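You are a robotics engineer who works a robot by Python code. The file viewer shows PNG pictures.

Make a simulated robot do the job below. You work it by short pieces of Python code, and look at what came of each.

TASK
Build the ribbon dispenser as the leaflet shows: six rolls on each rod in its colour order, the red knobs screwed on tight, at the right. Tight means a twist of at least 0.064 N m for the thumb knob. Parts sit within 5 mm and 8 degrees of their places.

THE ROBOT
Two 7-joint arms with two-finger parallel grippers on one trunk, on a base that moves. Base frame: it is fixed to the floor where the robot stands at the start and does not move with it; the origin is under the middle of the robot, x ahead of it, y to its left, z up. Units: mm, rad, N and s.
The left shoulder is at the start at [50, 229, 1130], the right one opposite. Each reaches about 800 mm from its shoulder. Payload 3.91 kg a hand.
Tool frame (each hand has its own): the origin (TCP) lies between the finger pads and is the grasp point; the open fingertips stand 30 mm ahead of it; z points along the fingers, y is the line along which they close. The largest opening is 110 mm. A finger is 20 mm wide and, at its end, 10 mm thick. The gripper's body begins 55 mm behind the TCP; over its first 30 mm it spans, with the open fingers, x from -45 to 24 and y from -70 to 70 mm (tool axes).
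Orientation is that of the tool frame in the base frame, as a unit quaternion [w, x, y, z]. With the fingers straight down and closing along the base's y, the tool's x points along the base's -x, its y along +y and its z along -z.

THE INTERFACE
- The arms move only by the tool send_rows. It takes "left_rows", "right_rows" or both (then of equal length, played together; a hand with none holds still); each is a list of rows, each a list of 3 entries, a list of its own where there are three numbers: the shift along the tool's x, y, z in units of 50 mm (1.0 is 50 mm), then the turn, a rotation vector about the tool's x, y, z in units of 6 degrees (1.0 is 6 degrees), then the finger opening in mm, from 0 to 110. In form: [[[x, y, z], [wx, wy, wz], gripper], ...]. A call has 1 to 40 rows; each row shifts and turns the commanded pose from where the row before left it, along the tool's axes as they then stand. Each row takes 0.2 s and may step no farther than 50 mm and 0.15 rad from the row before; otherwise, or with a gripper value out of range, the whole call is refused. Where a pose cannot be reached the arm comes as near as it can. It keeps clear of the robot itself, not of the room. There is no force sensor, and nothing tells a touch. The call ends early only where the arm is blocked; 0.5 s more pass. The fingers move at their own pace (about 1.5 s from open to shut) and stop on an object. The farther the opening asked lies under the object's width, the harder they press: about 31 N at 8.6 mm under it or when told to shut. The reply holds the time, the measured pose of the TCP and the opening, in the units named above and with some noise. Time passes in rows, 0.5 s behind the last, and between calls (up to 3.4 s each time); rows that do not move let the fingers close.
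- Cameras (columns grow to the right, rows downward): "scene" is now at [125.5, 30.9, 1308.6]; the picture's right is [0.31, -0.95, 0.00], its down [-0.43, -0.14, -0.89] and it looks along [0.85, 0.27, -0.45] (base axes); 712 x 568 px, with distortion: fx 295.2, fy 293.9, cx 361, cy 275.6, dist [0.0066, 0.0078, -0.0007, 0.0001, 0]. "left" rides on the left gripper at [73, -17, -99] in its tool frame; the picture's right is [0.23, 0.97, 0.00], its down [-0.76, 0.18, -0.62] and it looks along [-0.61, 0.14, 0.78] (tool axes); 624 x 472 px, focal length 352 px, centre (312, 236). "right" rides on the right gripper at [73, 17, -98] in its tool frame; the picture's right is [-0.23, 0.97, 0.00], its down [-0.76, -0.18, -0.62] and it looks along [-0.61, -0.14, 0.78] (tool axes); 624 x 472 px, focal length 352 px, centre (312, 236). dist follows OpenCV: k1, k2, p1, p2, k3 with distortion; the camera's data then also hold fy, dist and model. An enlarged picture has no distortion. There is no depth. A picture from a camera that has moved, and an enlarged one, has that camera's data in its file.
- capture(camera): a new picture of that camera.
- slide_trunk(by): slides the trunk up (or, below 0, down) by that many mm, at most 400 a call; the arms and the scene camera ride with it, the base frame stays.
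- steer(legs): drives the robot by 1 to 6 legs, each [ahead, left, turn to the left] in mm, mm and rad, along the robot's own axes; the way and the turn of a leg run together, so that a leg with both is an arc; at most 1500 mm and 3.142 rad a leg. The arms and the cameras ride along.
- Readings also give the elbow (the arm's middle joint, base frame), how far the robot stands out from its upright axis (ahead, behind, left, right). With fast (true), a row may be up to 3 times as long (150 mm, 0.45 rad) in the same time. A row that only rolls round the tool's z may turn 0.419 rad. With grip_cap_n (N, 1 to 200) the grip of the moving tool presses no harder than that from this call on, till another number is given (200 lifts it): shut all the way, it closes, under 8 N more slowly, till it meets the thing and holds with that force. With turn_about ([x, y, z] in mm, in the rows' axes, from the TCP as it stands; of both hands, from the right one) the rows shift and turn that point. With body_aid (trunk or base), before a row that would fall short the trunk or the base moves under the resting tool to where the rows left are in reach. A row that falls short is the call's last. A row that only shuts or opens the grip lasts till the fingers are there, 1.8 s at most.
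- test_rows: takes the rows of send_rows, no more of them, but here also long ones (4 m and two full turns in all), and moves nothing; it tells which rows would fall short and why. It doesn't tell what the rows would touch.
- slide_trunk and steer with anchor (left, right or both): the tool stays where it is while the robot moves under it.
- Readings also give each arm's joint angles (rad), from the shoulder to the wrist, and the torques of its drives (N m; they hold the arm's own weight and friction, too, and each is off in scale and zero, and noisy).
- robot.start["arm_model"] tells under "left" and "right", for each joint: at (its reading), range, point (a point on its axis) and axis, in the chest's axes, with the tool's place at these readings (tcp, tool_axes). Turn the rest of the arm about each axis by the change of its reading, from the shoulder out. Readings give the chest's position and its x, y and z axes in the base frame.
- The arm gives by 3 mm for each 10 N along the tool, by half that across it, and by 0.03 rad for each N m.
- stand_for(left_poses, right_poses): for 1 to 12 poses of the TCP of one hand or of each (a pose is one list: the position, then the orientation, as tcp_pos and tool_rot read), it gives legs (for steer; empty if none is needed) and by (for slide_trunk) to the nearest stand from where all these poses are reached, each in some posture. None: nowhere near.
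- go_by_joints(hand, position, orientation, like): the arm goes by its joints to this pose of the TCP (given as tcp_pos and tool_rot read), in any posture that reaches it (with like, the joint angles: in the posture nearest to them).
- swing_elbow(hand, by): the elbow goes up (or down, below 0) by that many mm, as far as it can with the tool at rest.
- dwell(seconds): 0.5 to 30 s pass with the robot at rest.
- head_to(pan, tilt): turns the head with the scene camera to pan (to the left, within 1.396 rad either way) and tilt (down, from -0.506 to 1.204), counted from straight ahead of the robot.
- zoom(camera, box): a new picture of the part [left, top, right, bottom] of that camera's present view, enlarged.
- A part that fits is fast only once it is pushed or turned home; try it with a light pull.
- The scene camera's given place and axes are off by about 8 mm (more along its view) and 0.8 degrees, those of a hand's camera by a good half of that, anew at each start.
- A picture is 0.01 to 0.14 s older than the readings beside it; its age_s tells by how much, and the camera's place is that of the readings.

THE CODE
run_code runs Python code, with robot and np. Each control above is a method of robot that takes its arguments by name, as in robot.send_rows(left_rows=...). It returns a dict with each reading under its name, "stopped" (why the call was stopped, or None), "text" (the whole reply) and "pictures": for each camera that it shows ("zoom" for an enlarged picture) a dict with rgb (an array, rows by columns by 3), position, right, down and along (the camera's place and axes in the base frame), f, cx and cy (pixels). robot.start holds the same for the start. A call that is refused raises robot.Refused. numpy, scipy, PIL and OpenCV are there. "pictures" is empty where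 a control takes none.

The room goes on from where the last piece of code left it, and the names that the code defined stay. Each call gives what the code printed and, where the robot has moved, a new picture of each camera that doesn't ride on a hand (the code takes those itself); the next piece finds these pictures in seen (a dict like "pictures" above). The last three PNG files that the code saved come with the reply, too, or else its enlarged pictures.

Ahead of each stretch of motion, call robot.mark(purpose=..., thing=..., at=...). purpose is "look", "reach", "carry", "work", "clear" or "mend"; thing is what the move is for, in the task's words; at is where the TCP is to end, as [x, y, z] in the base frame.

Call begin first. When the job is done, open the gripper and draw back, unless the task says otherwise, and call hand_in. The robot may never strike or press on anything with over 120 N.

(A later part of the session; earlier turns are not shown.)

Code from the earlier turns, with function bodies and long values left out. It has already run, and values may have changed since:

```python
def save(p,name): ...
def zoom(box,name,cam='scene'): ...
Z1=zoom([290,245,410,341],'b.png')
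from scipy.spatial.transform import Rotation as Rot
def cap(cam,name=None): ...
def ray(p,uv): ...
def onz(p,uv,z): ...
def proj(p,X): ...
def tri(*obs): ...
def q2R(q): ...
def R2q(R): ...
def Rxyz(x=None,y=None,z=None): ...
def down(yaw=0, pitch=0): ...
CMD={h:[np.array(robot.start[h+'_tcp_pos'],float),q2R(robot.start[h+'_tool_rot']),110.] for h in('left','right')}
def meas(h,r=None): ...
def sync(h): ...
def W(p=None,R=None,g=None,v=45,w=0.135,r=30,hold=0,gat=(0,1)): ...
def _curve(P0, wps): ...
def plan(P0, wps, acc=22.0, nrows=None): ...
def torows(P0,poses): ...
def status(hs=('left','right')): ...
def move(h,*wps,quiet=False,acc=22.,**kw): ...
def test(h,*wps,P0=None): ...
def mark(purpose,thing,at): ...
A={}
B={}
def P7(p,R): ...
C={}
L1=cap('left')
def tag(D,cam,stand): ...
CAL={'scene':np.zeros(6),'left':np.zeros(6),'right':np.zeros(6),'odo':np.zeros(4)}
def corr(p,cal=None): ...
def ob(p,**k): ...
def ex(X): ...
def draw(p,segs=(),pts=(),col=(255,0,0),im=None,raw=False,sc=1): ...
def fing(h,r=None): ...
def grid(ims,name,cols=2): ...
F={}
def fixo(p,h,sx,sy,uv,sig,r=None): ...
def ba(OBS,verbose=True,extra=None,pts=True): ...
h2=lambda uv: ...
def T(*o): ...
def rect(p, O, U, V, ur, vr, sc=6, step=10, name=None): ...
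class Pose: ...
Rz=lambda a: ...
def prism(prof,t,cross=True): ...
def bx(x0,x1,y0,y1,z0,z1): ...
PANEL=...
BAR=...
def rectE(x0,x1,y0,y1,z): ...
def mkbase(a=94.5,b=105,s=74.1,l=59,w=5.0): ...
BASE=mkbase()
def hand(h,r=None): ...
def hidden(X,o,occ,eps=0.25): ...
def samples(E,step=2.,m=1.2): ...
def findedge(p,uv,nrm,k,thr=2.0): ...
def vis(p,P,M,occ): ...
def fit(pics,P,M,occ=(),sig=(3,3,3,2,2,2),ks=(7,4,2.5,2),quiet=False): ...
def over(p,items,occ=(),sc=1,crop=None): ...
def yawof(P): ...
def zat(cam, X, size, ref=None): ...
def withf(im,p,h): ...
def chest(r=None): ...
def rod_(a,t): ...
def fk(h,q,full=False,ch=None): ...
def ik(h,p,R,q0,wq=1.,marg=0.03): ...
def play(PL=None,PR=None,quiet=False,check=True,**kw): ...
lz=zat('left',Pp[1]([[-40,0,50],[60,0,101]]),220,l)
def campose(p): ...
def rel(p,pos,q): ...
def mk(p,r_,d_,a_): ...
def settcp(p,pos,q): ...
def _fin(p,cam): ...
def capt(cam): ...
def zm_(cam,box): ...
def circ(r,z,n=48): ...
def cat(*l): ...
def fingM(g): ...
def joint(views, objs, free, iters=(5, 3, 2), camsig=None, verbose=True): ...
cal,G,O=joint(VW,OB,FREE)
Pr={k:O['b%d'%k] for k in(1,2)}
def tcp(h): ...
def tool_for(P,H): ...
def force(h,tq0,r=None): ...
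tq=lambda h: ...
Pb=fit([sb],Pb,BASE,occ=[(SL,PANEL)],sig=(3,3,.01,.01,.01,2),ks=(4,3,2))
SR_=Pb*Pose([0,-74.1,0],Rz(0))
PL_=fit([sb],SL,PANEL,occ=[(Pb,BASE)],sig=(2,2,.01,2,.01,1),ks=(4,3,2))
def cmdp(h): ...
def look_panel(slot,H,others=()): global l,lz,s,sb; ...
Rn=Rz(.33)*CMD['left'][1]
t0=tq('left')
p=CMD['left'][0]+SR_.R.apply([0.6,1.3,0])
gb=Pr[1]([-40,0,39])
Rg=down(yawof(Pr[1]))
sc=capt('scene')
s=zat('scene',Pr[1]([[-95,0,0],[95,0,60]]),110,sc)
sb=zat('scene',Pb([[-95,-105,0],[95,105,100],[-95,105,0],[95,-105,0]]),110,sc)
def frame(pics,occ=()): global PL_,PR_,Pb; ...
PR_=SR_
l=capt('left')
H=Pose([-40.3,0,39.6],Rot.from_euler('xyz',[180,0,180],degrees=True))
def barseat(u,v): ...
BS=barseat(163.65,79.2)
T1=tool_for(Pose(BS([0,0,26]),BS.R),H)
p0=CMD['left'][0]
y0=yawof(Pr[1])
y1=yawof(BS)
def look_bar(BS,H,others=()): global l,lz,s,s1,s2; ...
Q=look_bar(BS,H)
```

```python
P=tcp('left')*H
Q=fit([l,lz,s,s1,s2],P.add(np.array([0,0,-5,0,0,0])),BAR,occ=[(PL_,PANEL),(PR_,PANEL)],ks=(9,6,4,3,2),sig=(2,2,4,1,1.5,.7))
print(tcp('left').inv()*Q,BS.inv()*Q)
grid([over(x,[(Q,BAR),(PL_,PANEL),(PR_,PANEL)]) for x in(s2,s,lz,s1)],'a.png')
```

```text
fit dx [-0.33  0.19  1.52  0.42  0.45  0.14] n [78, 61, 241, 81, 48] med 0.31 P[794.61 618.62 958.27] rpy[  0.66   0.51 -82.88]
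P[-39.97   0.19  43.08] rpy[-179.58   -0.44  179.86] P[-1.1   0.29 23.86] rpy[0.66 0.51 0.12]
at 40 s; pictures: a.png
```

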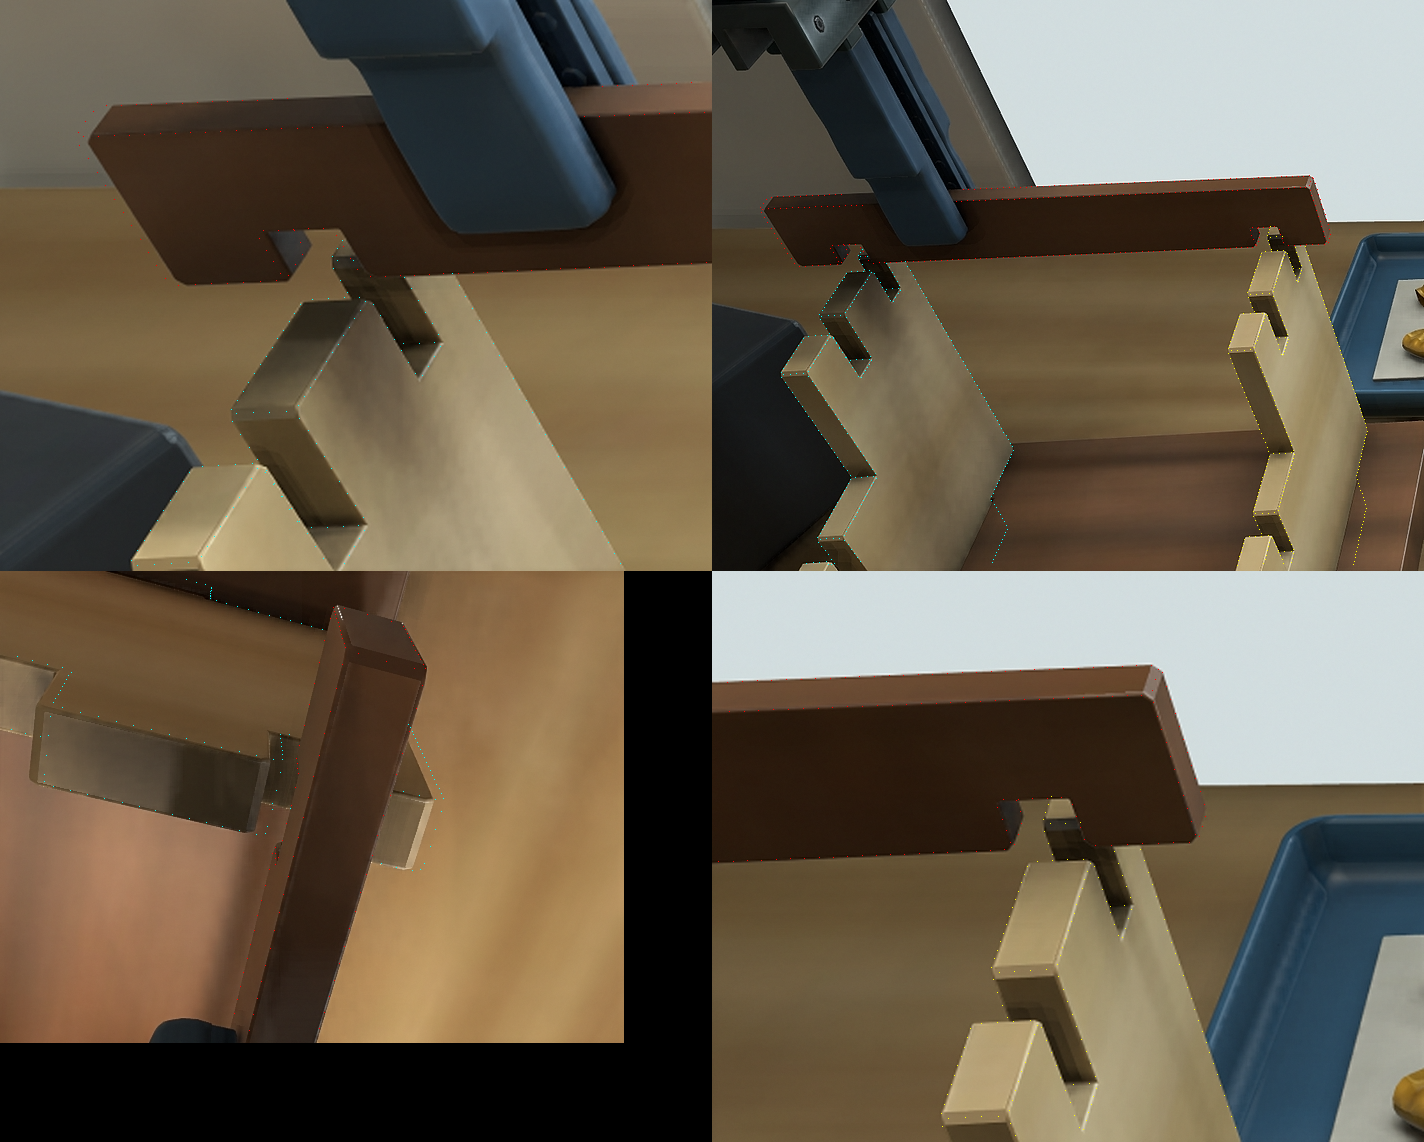

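```python
H=tcp('left').inv()*Q
Q=look_bar(BS,H)
```

```text
hand left end [-1.5  1.4 24.5] right end [-0.88  0.85 23.23] P[-1.29  0.28 23.87] rpy[0.68 0.49 0.12]
scene left end [-0.54  0.78 24.1 ] right end [-0.72 -0.41 23.62] P[-0.65  0.25 23.86] rpy[ 0.54  0.18 -0.49]
kin P[-1.1   0.29 23.86] rpy[0.66 0.51 0.12] cmd P[-0.33  0.19 22.52] rpy[0.42 0.44 0.14]
at 40 s; pictures: a.png
```

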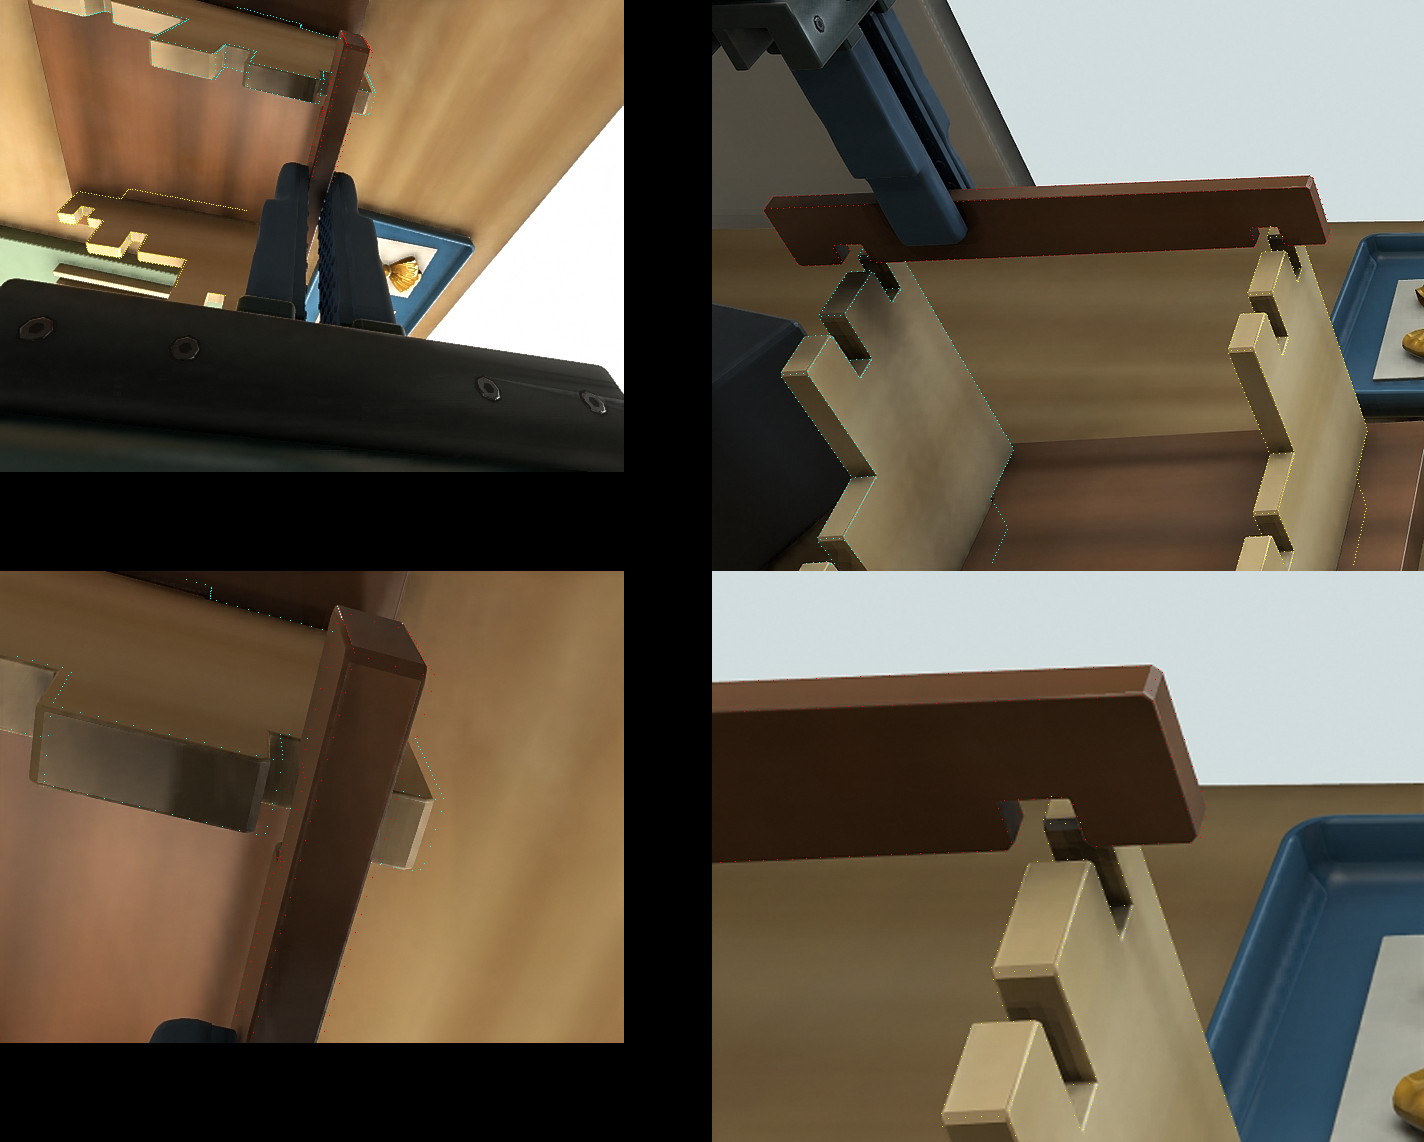

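```python
def nudge(h,frame,d,rot=(0,0,0),about=None):
    # new commanded pose: shift d and small turn rot (deg) in the axes of frame, about a point
    p,R=CMD[h][:2];Q=Rot.from_rotvec(frame.R.apply(np.radians(rot)));c=p if about is None else np.array(about)
    return c+Q.apply(p-c)+frame.R.apply(d),Q*R
p,Rn=nudge('left',BS,[.9,-.8,0],(-.3,-.35,.25),Q.p)
t0=tq('left');mark('carry','bar',p+[0,0,-24])
move('left',W(p+[0,0,-1],Rn,v=5,r=.7),W(p+[0,0,-14],v=7,hold=1));print('F',force('left',t0))
Q=look_bar(BS,H)
```

```text
left t 41.1 pos [790.4 655.8 989.1] err [ 1.52 -0.96  3.33] roterr [-0.18 -0.37  0.05] open 6.8 | q [1.662, 0.7, -1.569, 1.012, 1.606, -1.653, -1.162] elb [498.2, 723.1, 1152.3] tq [14.57, -0.3, 5.02, -0.25, 0.02, 0.3, -0.11]
F [-0.39  1.88 -0.4  -0.39 -0.25 -0.08]
hand left end [ 0.41 -0.66 11.77] right end [-1.14  1.01 12.24] P[ 1.7   0.97 12.01] rpy[ 0.48 -0.18  0.35]
scene left end [-0.52  1.73 12.12] right end [-0.68  3.63 11.92] P[-0.61  2.83 12.02] rpy[0.35 0.08 0.73]
kin P[ 1.88  1.06 12.01] rpy[ 0.46 -0.13  0.44] cmd P[ 0.57 -0.62  8.52] rpy[0.11 0.1  0.39]
at 41 s; pictures: scene, a.png
```

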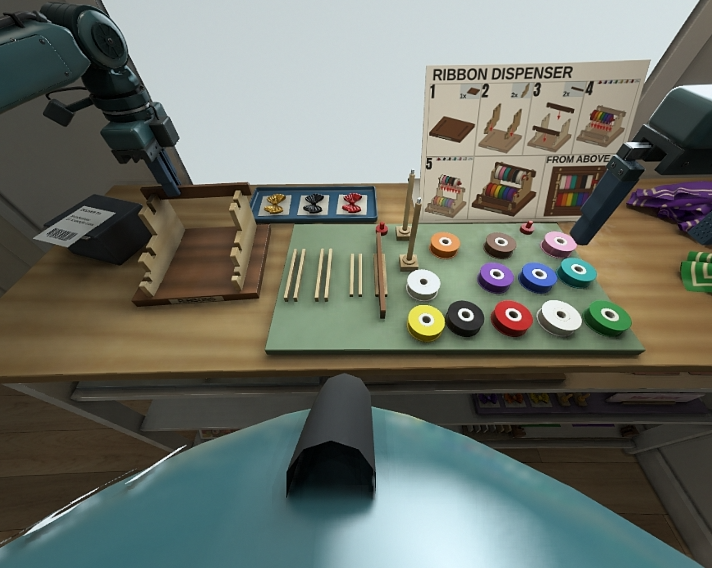

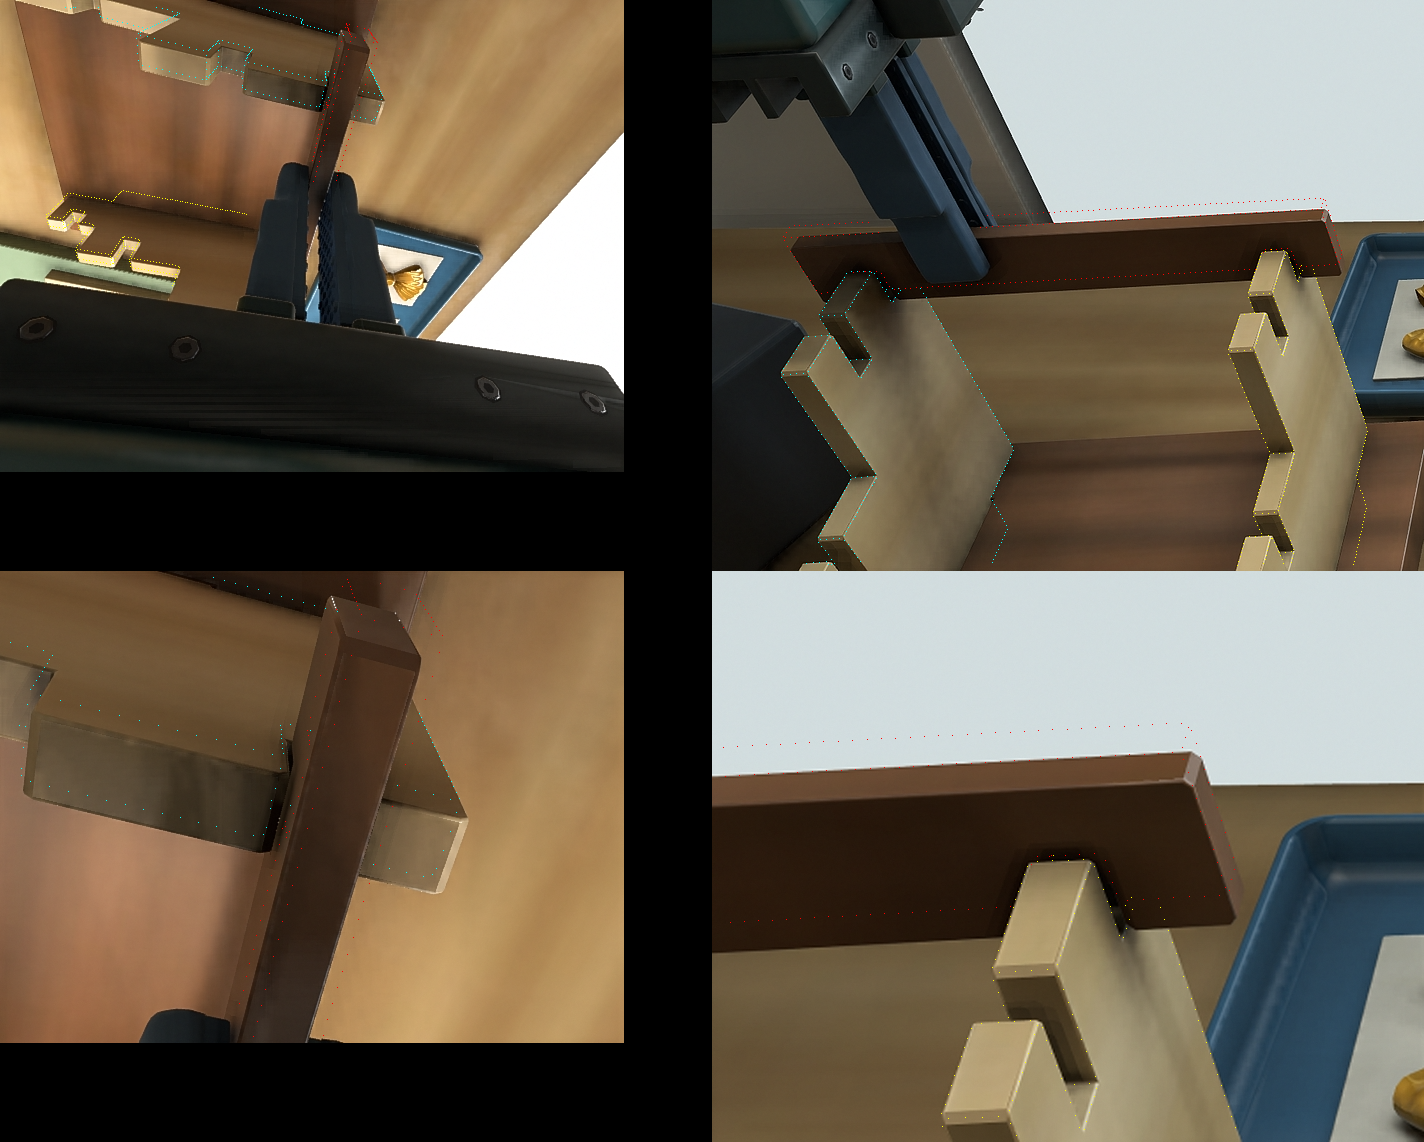

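```python
P=Pose(BS([0,0,9.3]),BS.R)
Q=fit([s,s1,s2],P,BAR,occ=[(PL_,PANEL),(PR_,PANEL)],ks=(7,4,3,2),sig=(2,.4,3,.3,.7,.2));print(BS.inv()*Q)
a=fit([s,s2],PL_,PANEL,occ=[(Q,BAR),(Pb,BASE)],sig=(2,2,.01,.01,.01,.05),ks=(4,2));b=fit([s,s1],PR_,PANEL,occ=[(Q,BAR),(Pb,BASE)],sig=(2,2,.01,.01,.01,.05),ks=(4,2))
grid([over(x,[(Q,BAR),(PL_,PANEL),(PR_,PANEL)]) for x in(s2,s1)],'a.png')
```

```text
fit dx [ 0.8  -0.16 -0.13 -0.02 -0.23  0.06] n [228, 70, 47] med 0.25 P[794.4  616.69 943.58] rpy[ -0.02  -0.23 -82.95]
P[ 0.8  -0.16  9.17] rpy[-0.02 -0.23  0.06]
fit dx [ 0.16  0.1   0.   -0.   -0.   -0.01] n [223, 52] med 0.17 P[711.96 682.4  855.21] rpy[-0.02 -0.01  7.  ]
fit dx [ 0.14 -0.05 -0.    0.   -0.   -0.01] n [236, 77] med 0.23 P[730.06 534.7  855.19] rpy[ 0.05 -0.01  6.94]
at 41 s; pictures: a.png
```

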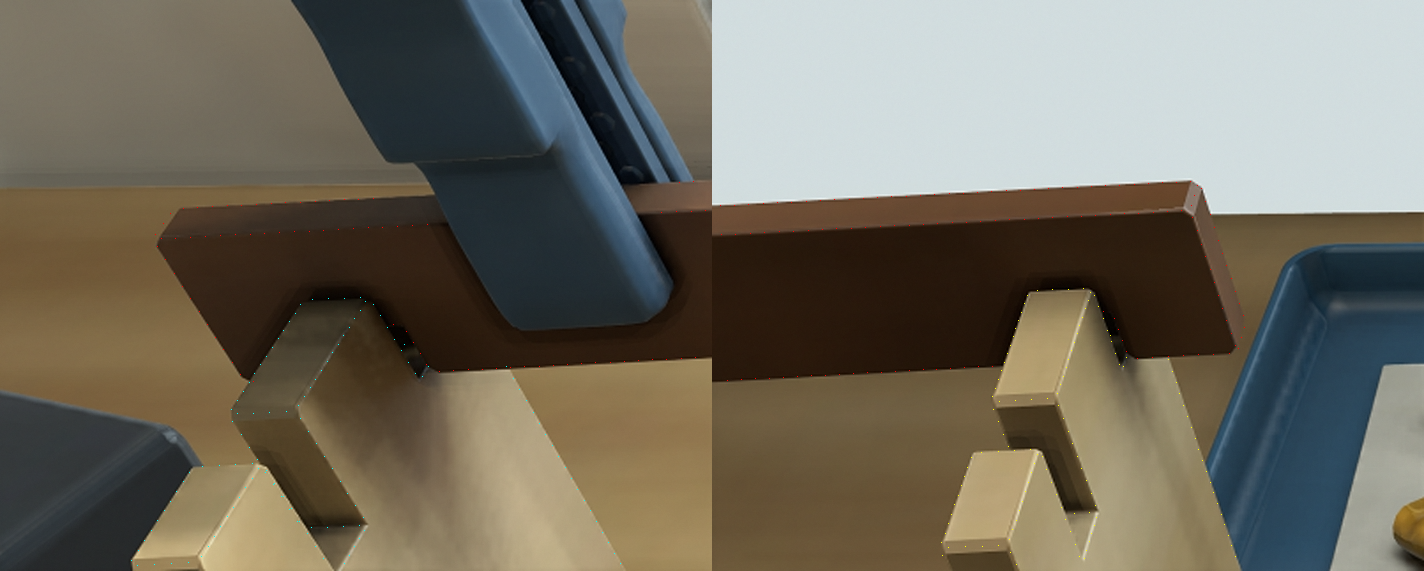

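```python
p,Rn=nudge('left',BS,[-.7,0,0]);mark('work','bar',p+[0,0,-9])
move('left',W(p+[0,0,-.5],v=4,r=.3),W(p+[0,0,-12.5],v=5,hold=1));print('F',force('left',t0))
def barcheck(BS,others=()):
    sc=capt('scene');s=zat('scene',BS([[-100,0,-40],[100,0,-40],[-100,0,50],[100,0,50]]),100,sc)
    s1=zat('scene',BS([[74,0,12]]),55,sc);s2=zat('scene',BS([[-74,0,12]]),55,sc)
    Q=fit([s,s1,s2],BS,BAR,occ=[(PL_,PANEL),(PR_,PANEL),*others],ks=(8,5,3,2),sig=(2,.4,3,.3,.7,.2));print(BS.inv()*Q)
    grid([over(x,[(Q,BAR),(PL_,PANEL),(PR_,PANEL)]) for x in(s2,s1,s)],'a.png');return Q
Q=barcheck(BS)
```

```text
left t 42.0 pos [788.5 655.3 978.7] err [-0.3  -2.16  5.43] roterr [ 0.01 -0.68  0.14] open 6.8 | q [1.642, 0.705, -1.566, 1.019, 1.597, -1.635, -1.159] elb [496.1, 720.8, 1148.8] tq [10.08, -0.38, 3.05, 0.43, 0.14, 0.22, -0.06]
F [-3.98  0.56 -8.45 -0.26 -0.83 -0.03]
fit dx [ 0.36 -0.15  0.69  0.01 -0.1   0.11] n [233, 93, 43] med 0.23 P[794.36 617.13 935.1 ] rpy[  0.01  -0.1  -82.9 ]
P[ 0.36 -0.15  0.69] rpy[ 0.01 -0.1   0.11]
at 42 s; pictures: scene, a.png
```

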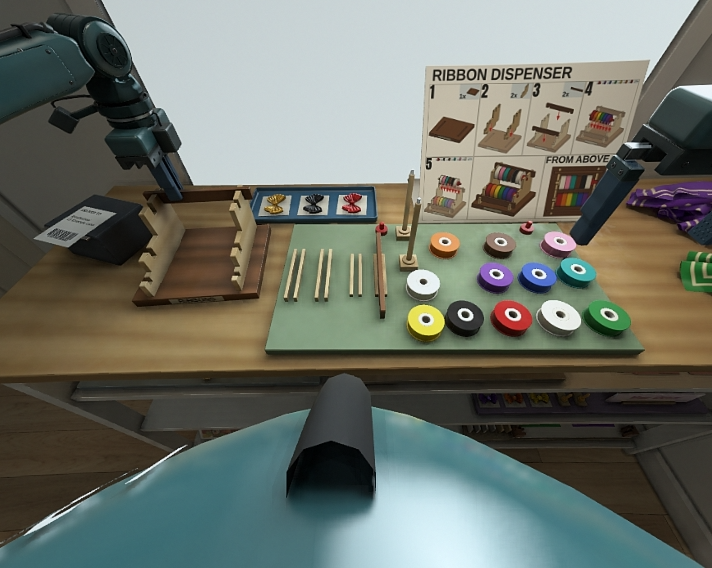

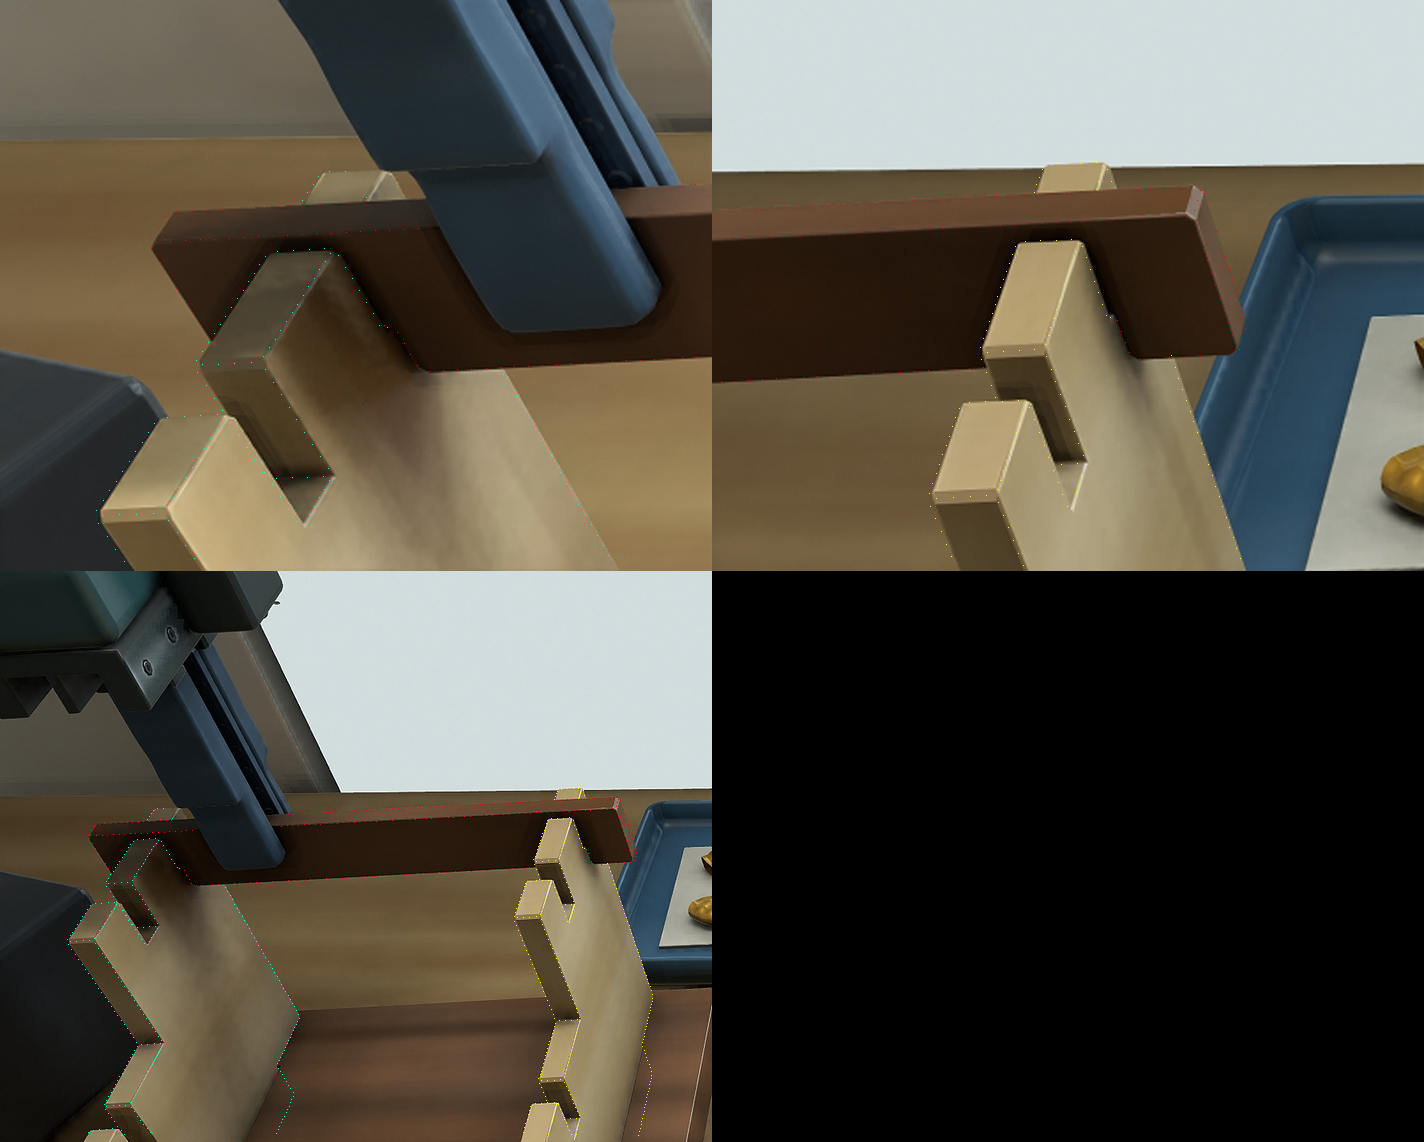

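```python
PB1=Q
print('rail top',T((B['sides'],h2((974,965))),(A['sides'],h2((948,930))),(C['sides'],(488,442))))
p=CMD['left'][0]+[0,0,3]
mark('clear','bar',p+[0,0,50])
move('left',W(p,g=24,v=5,hold=1,gat=(.3,1)),quiet=True)
gb=Pr[2]([-40,0,43.5]);Rg=down(yawof(Pr[2]));print(gb)
mark('reach','bar',gb)
move('left',W(p+[0,0,50],v=30,r=25),W([690,420,1025],down(-15),r=60),W(gb+[0,0,85],Rg,24,r=28),W(gb,v=25,hold=1),W(g=0,hold=1))
l=capt('left');Q=fit([l],Pr[2],BAR,ks=(5,3,2),sig=(3,3,.01,.01,.01,1));print(tcp('left').inv()*Q,cmdp('left').inv()*Pr[2])
sc=capt('scene');sb=zat('scene',Pb([[-95,-105,0],[95,105,100],[-95,105,0],[95,-105,0]]),110,sc);frame([sb],[(PB1,BAR)])
grid([over(l,[(Q,BAR)]),over(sb,[(PL_,PANEL),(Pb,BASE),(PR_,PANEL),(PB1,BAR)])],'a.png')
```

```text
rail top (array([636.72, 308.29, 861.94]), [0.4, 0.4, 0.1])
[646.85 274.91 899.31]
left t 47.4 pos [650.  274.6 901.3] err [ 3.15 -0.31  1.99] roterr [ 0.35 -0.22 -0.05] open 6.9 | q [1.574, 0.127, -1.698, 1.506, 1.58, -1.447, 1.382] elb [562.0, 557.8, 1129.1] tq [13.48, -1.63, 6.34, -0.36, 0.18, 0.62, -0.08]
fit dx [ 0.05 -0.28 -0.    0.   -0.    0.15] n [63] med 0.21 P[686.78 276.39 855.72] rpy[0.28 0.13 2.38]
P[-36.63   0.12  45.73] rpy[179.94  -0.36 179.8 ] P[-39.9    0.21  43.59] rpy[-179.72   -0.13  180.  ]
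base P[719.91 608.18 855.2 ] rpy[ 0.   -0.    6.98] 
L P[ 0.97 74.52  0.01] rpy[ 0.06 -0.    0.03] 
R P[  1.13 -74.05  -0.  ] rpy[ 0.04 -0.   -0.03]
at 47 s; pictures: scene, a.png
```

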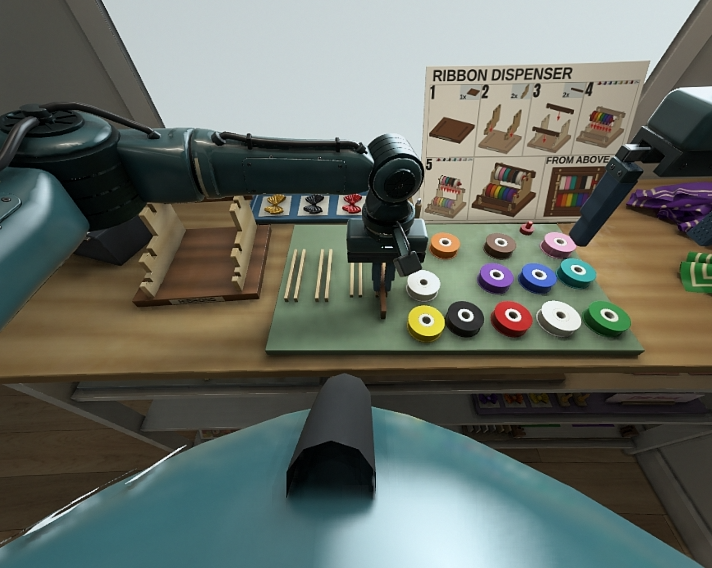

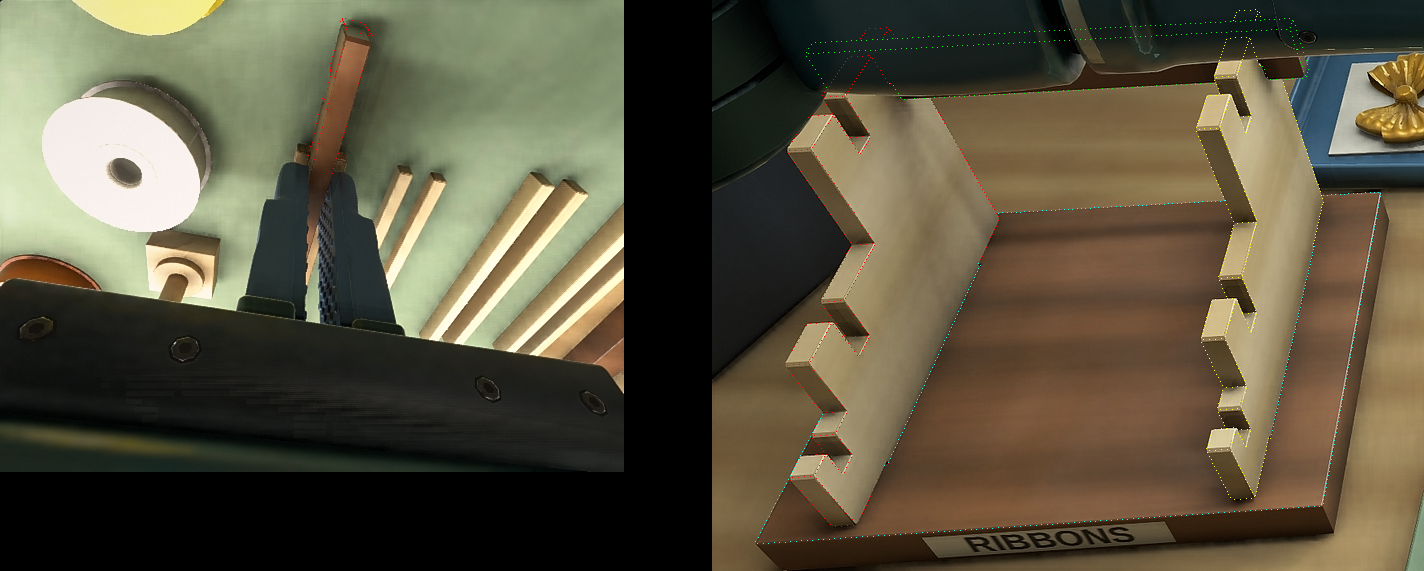

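```python
H=Pose([-39.9,0,43.6],Rot.from_euler('xyz',[180,0,180],degrees=True))
def est(h):
    # best guess of the hand's pose: mostly the commanded one in free air, else the reading
    m=tcp(h);c=cmdp(h)
    if np.linalg.norm(m.p-c.p)>4.5: return m
    return Pose(.8*c.p+.2*m.p,m.R)
def _fin(p,cam):
    p['cam']=cam;p['stand']=1;p['occ']=[(est(h),hand(h)[1]) for h in('left','right')]
    if cam!='scene': e=est(cam);settcp(p,e.p,R2q(e.R))
    return p
def look_bar(BS,H,others=()):
    global l,s,s1,s2,lz
    l=capt('left');sc=capt('scene');P=est('left')*H
    s=zat('scene',BS([[-100,0,-40],[100,0,-40],[-100,0,50],[100,0,50]]),100,sc)
    s1=zat('scene',BS([[74,0,20]]),55,sc);s2=zat('scene',BS([[-74,0,20]]),55,sc)
    lz=zat('left',BS([[-74,0,20]]),200,l)
    for nm,pics in(('hand',[l,lz]),('scene',[s,s1,s2])):
        Q=fit(pics,P,BAR,occ=[(PL_,PANEL),(PR_,PANEL),*others],ks=(7,5,3,2),sig=(2,2,.01,.3,.3,.5),quiet=True)
        o=[]
        for Pn,Po in((PL_,PR_),(PR_,PL_)):
            try: Pq=fit(pics,Pn,PANEL,occ=[(Q,BAR),(Pb,BASE),(Po,PANEL),*others],sig=(2,2,.01,.01,.01,.05),ks=(7,5,3,2),quiet=True)
            except Exception: Pq=Pn
            e=-74.25 if Pn is PL_ else 74.25
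            o.append((BS.R.inv().apply(Q([e,0,0])-Pq(Pn.inv()(BS([e,0,0]))))).round(2))
        print(nm,'left end',o[0],'right end',o[1],(BS.inv()*Q))
    print('est',BS.inv()*P)
    grid([over(x,[(Q,BAR),(PL_,PANEL),(PR_,PANEL),*others]) for x in(l,s,lz,s1)],'a.png');return Q
BS=barseat(15.35,9.3);T1=tool_for(Pose(BS([0,0,24]),BS.R),H);print(T1)
p0=CMD['left'][0];y0=yawof(Pr[2]);y1=yawof(BS)
mark('carry','bar',T1.p)
move('left',W(p0+[0,0,50],v=30,r=25),W([640,455,972],down(y0+(y1-y0)*.8),r=60),W(T1.p+[0,0,38],T1.R,r=25),W(T1.p,v=15,hold=2))
Q=look_bar(BS,H)
```

```text
P[642.43 639.12 932.09] rpy[180.     0.    97.04]
left t 51.2 pos [641.3 638.  932.7] err [-1.13 -1.12  0.61] roterr [ 0.17 -0.15 -0.07] open 6.9 | q [1.571, 1.134, -1.6, 1.829, 1.559, -1.541, -0.787] elb [392.2, 804.7, 1130.3] tq [10.12, 0.14, 5.85, 0.21, -0.02, 0.16, -0.06]
hand left end [-1.13  0.43 24.14] right end [-1.04  0.03 23.89] P[-0.5  -0.09 24.02] rpy[0.47 0.1  0.04]
scene left end [-1.09 -0.1  24.06] right end [-1.07 -1.18 23.97] P[-1.04 -0.83 24.02] rpy[-0.03  0.03 -0.41]
est P[ 0.08 -0.17 24.02] rpy[ 0.17  0.15 -0.07]
at 51 s; pictures: scene, a.png
```

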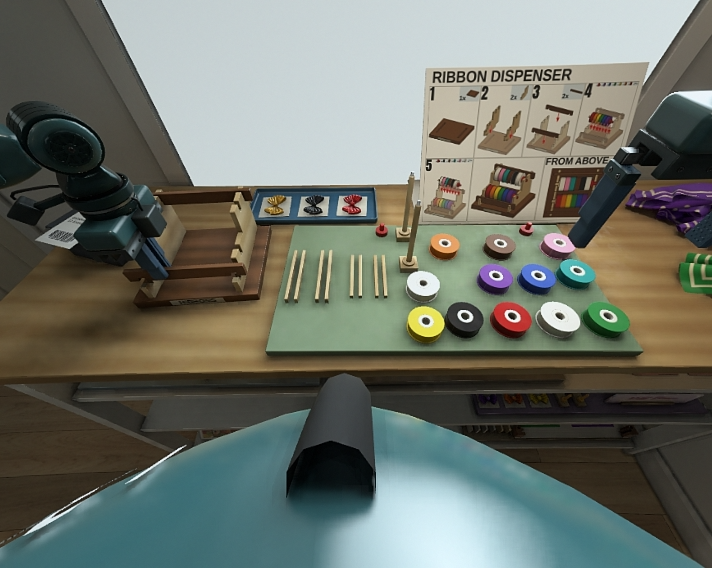

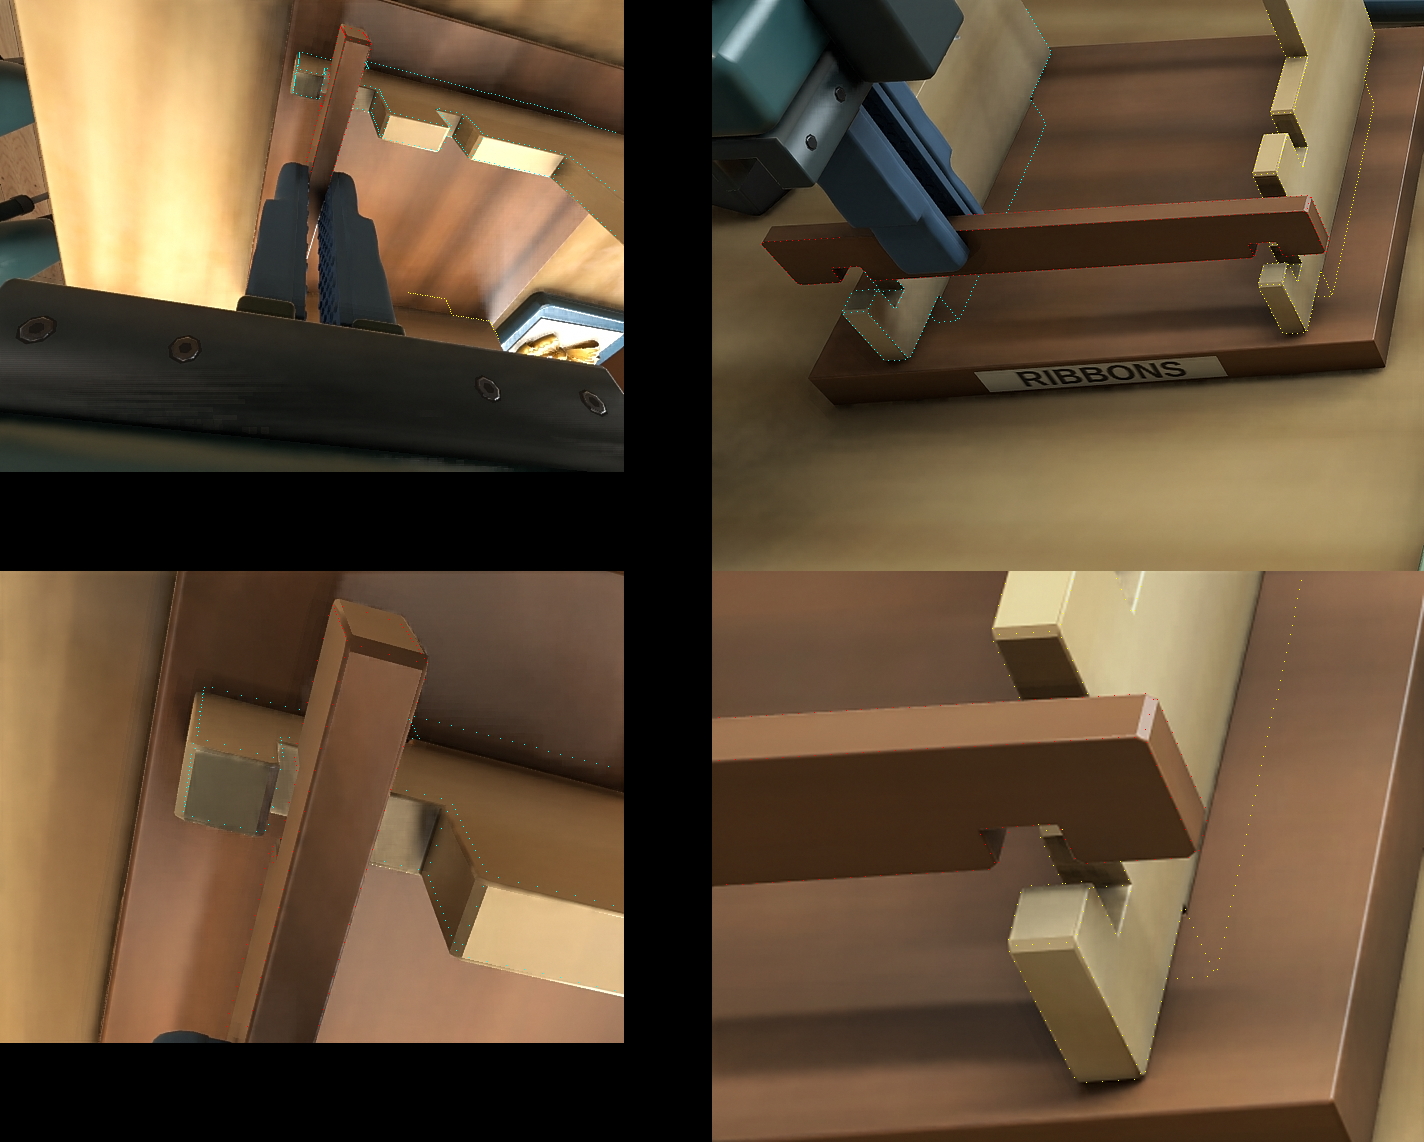

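```python
p,Rn=nudge('left',BS,[1.05,0.1,0],(0,0,.25),Q.p)
t0=tq('left');mark('carry','bar',p+[0,0,-24])
move('left',W(p+[0,0,-2],Rn,v=6,r=1),W(p+[0,0,-20],v=7,hold=1));Fz=force('left',t0);print('F',Fz)
if Fz[2]>-4:
    mark('work','bar',p+[0,0,-24]);move('left',W(p+[0,0,-27.5],v=5,hold=1));print('F',force('left',t0))
Q=barcheck(BS)
```

```text
left t 52.1 pos [642.8 637.3 913.7] err [ 0.31 -0.77  1.61] roterr [ 0.24  0.1  -0.4 ] open 6.9 | q [1.562, 1.127, -1.651, 1.822, 1.543, -1.489, -0.785] elb [394.3, 803.9, 1126.7] tq [10.11, -0.6, 5.84, -0.15, -0.2, 0.5, -0.06]
F [ 3.3  -0.91 -1.44  0.11  0.25  0.  ]
left t 52.8 pos [643.9 637.2 911.1] err [ 1.41 -0.87  6.51] roterr [-0.07 -0.25 -0.32] open 6.9 | q [1.552, 1.129, -1.649, 1.822, 1.536, -1.477, -0.785] elb [394.0, 805.8, 1129.1] tq [6.55, 0.07, 3.82, -0.83, -0.19, 0.41, 0.12]
F [ 3.85  0.45 -8.43 -0.1   0.41  0.18]
fit dx [-0.02  0.21  1.3  -0.22 -0.14 -0.3 ] n [218, 75, 29] med 0.22 P[647.53 599.57 865.79] rpy[ -0.21  -0.14 -83.26]
P[-0.02  0.21  1.3 ] rpy[-0.21 -0.14 -0.3 ]
at 53 s; pictures: scene, a.png
```

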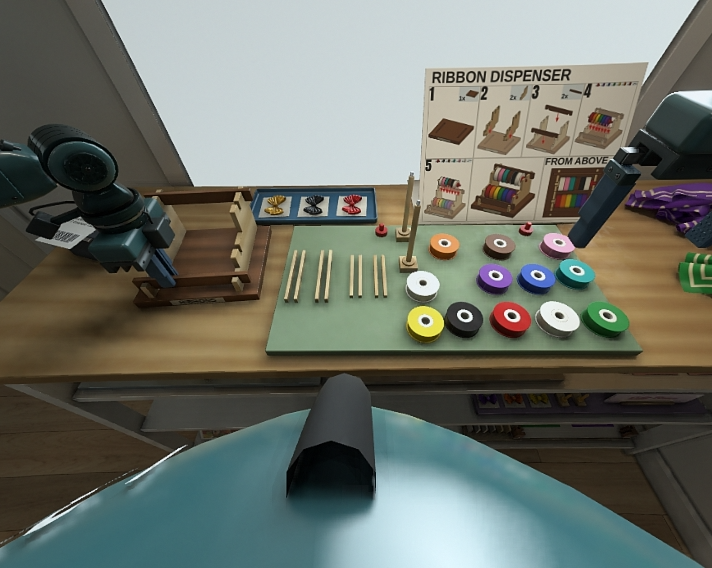

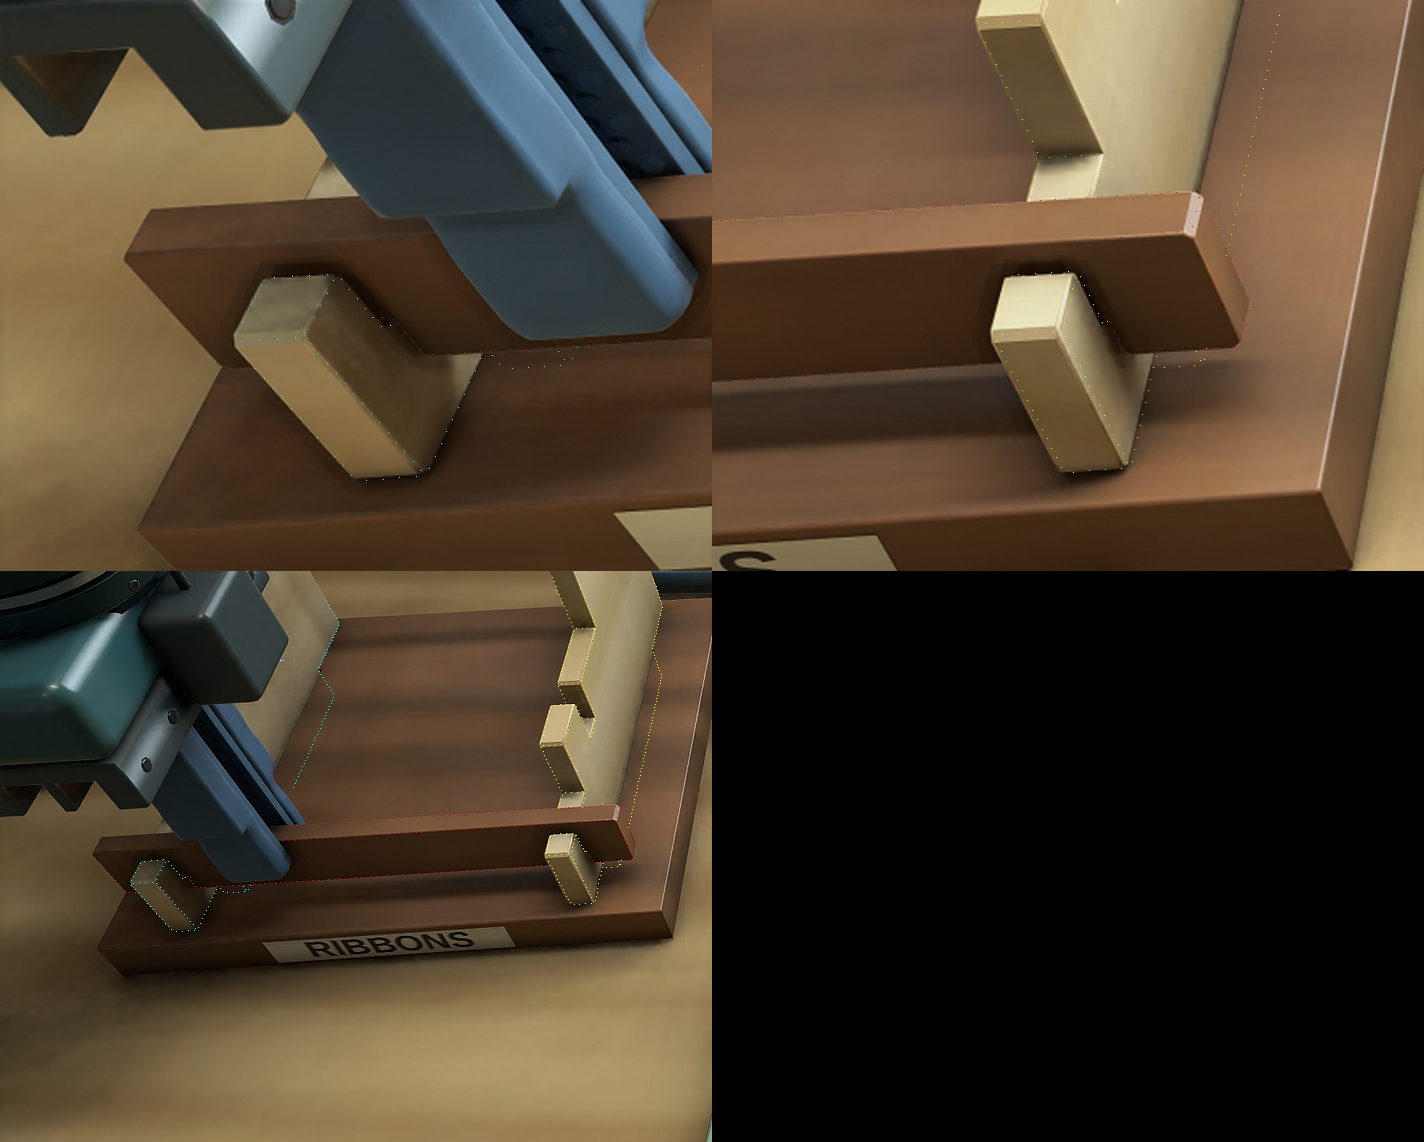

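```python
PB2=Q
def onv(p,uv,xy):
    # point on the pixel's ray nearest to the vertical line through xy
    o,d=ray(corr(p),uv);t=np.dot(np.array(xy)-o[:2],d[:2])/np.dot(d[:2],d[:2]);return o+t*d
def corrS(p,g):
    q=dict(p);q['stand']=1;c=dict(CAL);c['scene']=CAL['scene']+G[g];q=corr(q,c);q['cam']='none';return q
CAL['none']=np.zeros(6)
Brod=corrS(B['rods'],'B');Arod=corrS(Z1,'A')
print('top1',T((C['rods'],(423,171)),(Brod,(265,139)),(Arod,(406,156))),'top2',T((C['rods'],(392,28)),(Brod,(310,45)),(Arod,(461,74))))
print('collar1',T((C['rods'],(374,469)),(Brod,(354,450)),(Arod,(409,434))),'collar2',T((C['rods'],(352,322)),(Brod,(386,345)),(Arod,(460,333))))
print('knob1 top',T((C['rods'],(241,290)),(Brod,(290,319)),(Arod,(375,293))),'knob2 top',T((C['r2'],(212,32)),(corrS(B['r2'],'B'),(373,46)),(corrS(A['r2'],'A'),(298,56))))
i1=rect(C['top1'],[714,224.3,1000],[0,-1,0],[0,0,1],(-12,12),(-20,10),18,2)
i2=rect(Brod,[714,224.3,1000],Rz(20).apply([0,-1,0]),[0,0,1],(-12,12),(-20,10),18,2)
T_=L1['tcp'];i3=rect(F['La'],T_([10,-54.75,30]),T_.R.apply([0,1,0]),T_.R.apply([0,0,1]),(-22,4),(-45,3),12,5)
grid([i1,i2,i3],'a.png',3)
```

```text
top1 (array([ 713.73,  223.83, 1003.5 ]), [0.1, 0.3, 0.4]) top2 (array([ 797.39,  227.05, 1003.85]), [0.3, 0.2, 0.4])
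collar1 (array([713.6 , 223.38, 872.73]), [0.0, 0.1, 0.1]) collar2 (array([797.62, 226.75, 873.04]), [0.1, 0.3, 0.3])
knob1 top (array([809.81, 272.61, 879.03]), [0.1, 0.2, 0.1]) knob2 top (array([822.82, -30.61, 878.99]), [0.3, 0.4, 0.3])
at 53 s; pictures: a.png
```

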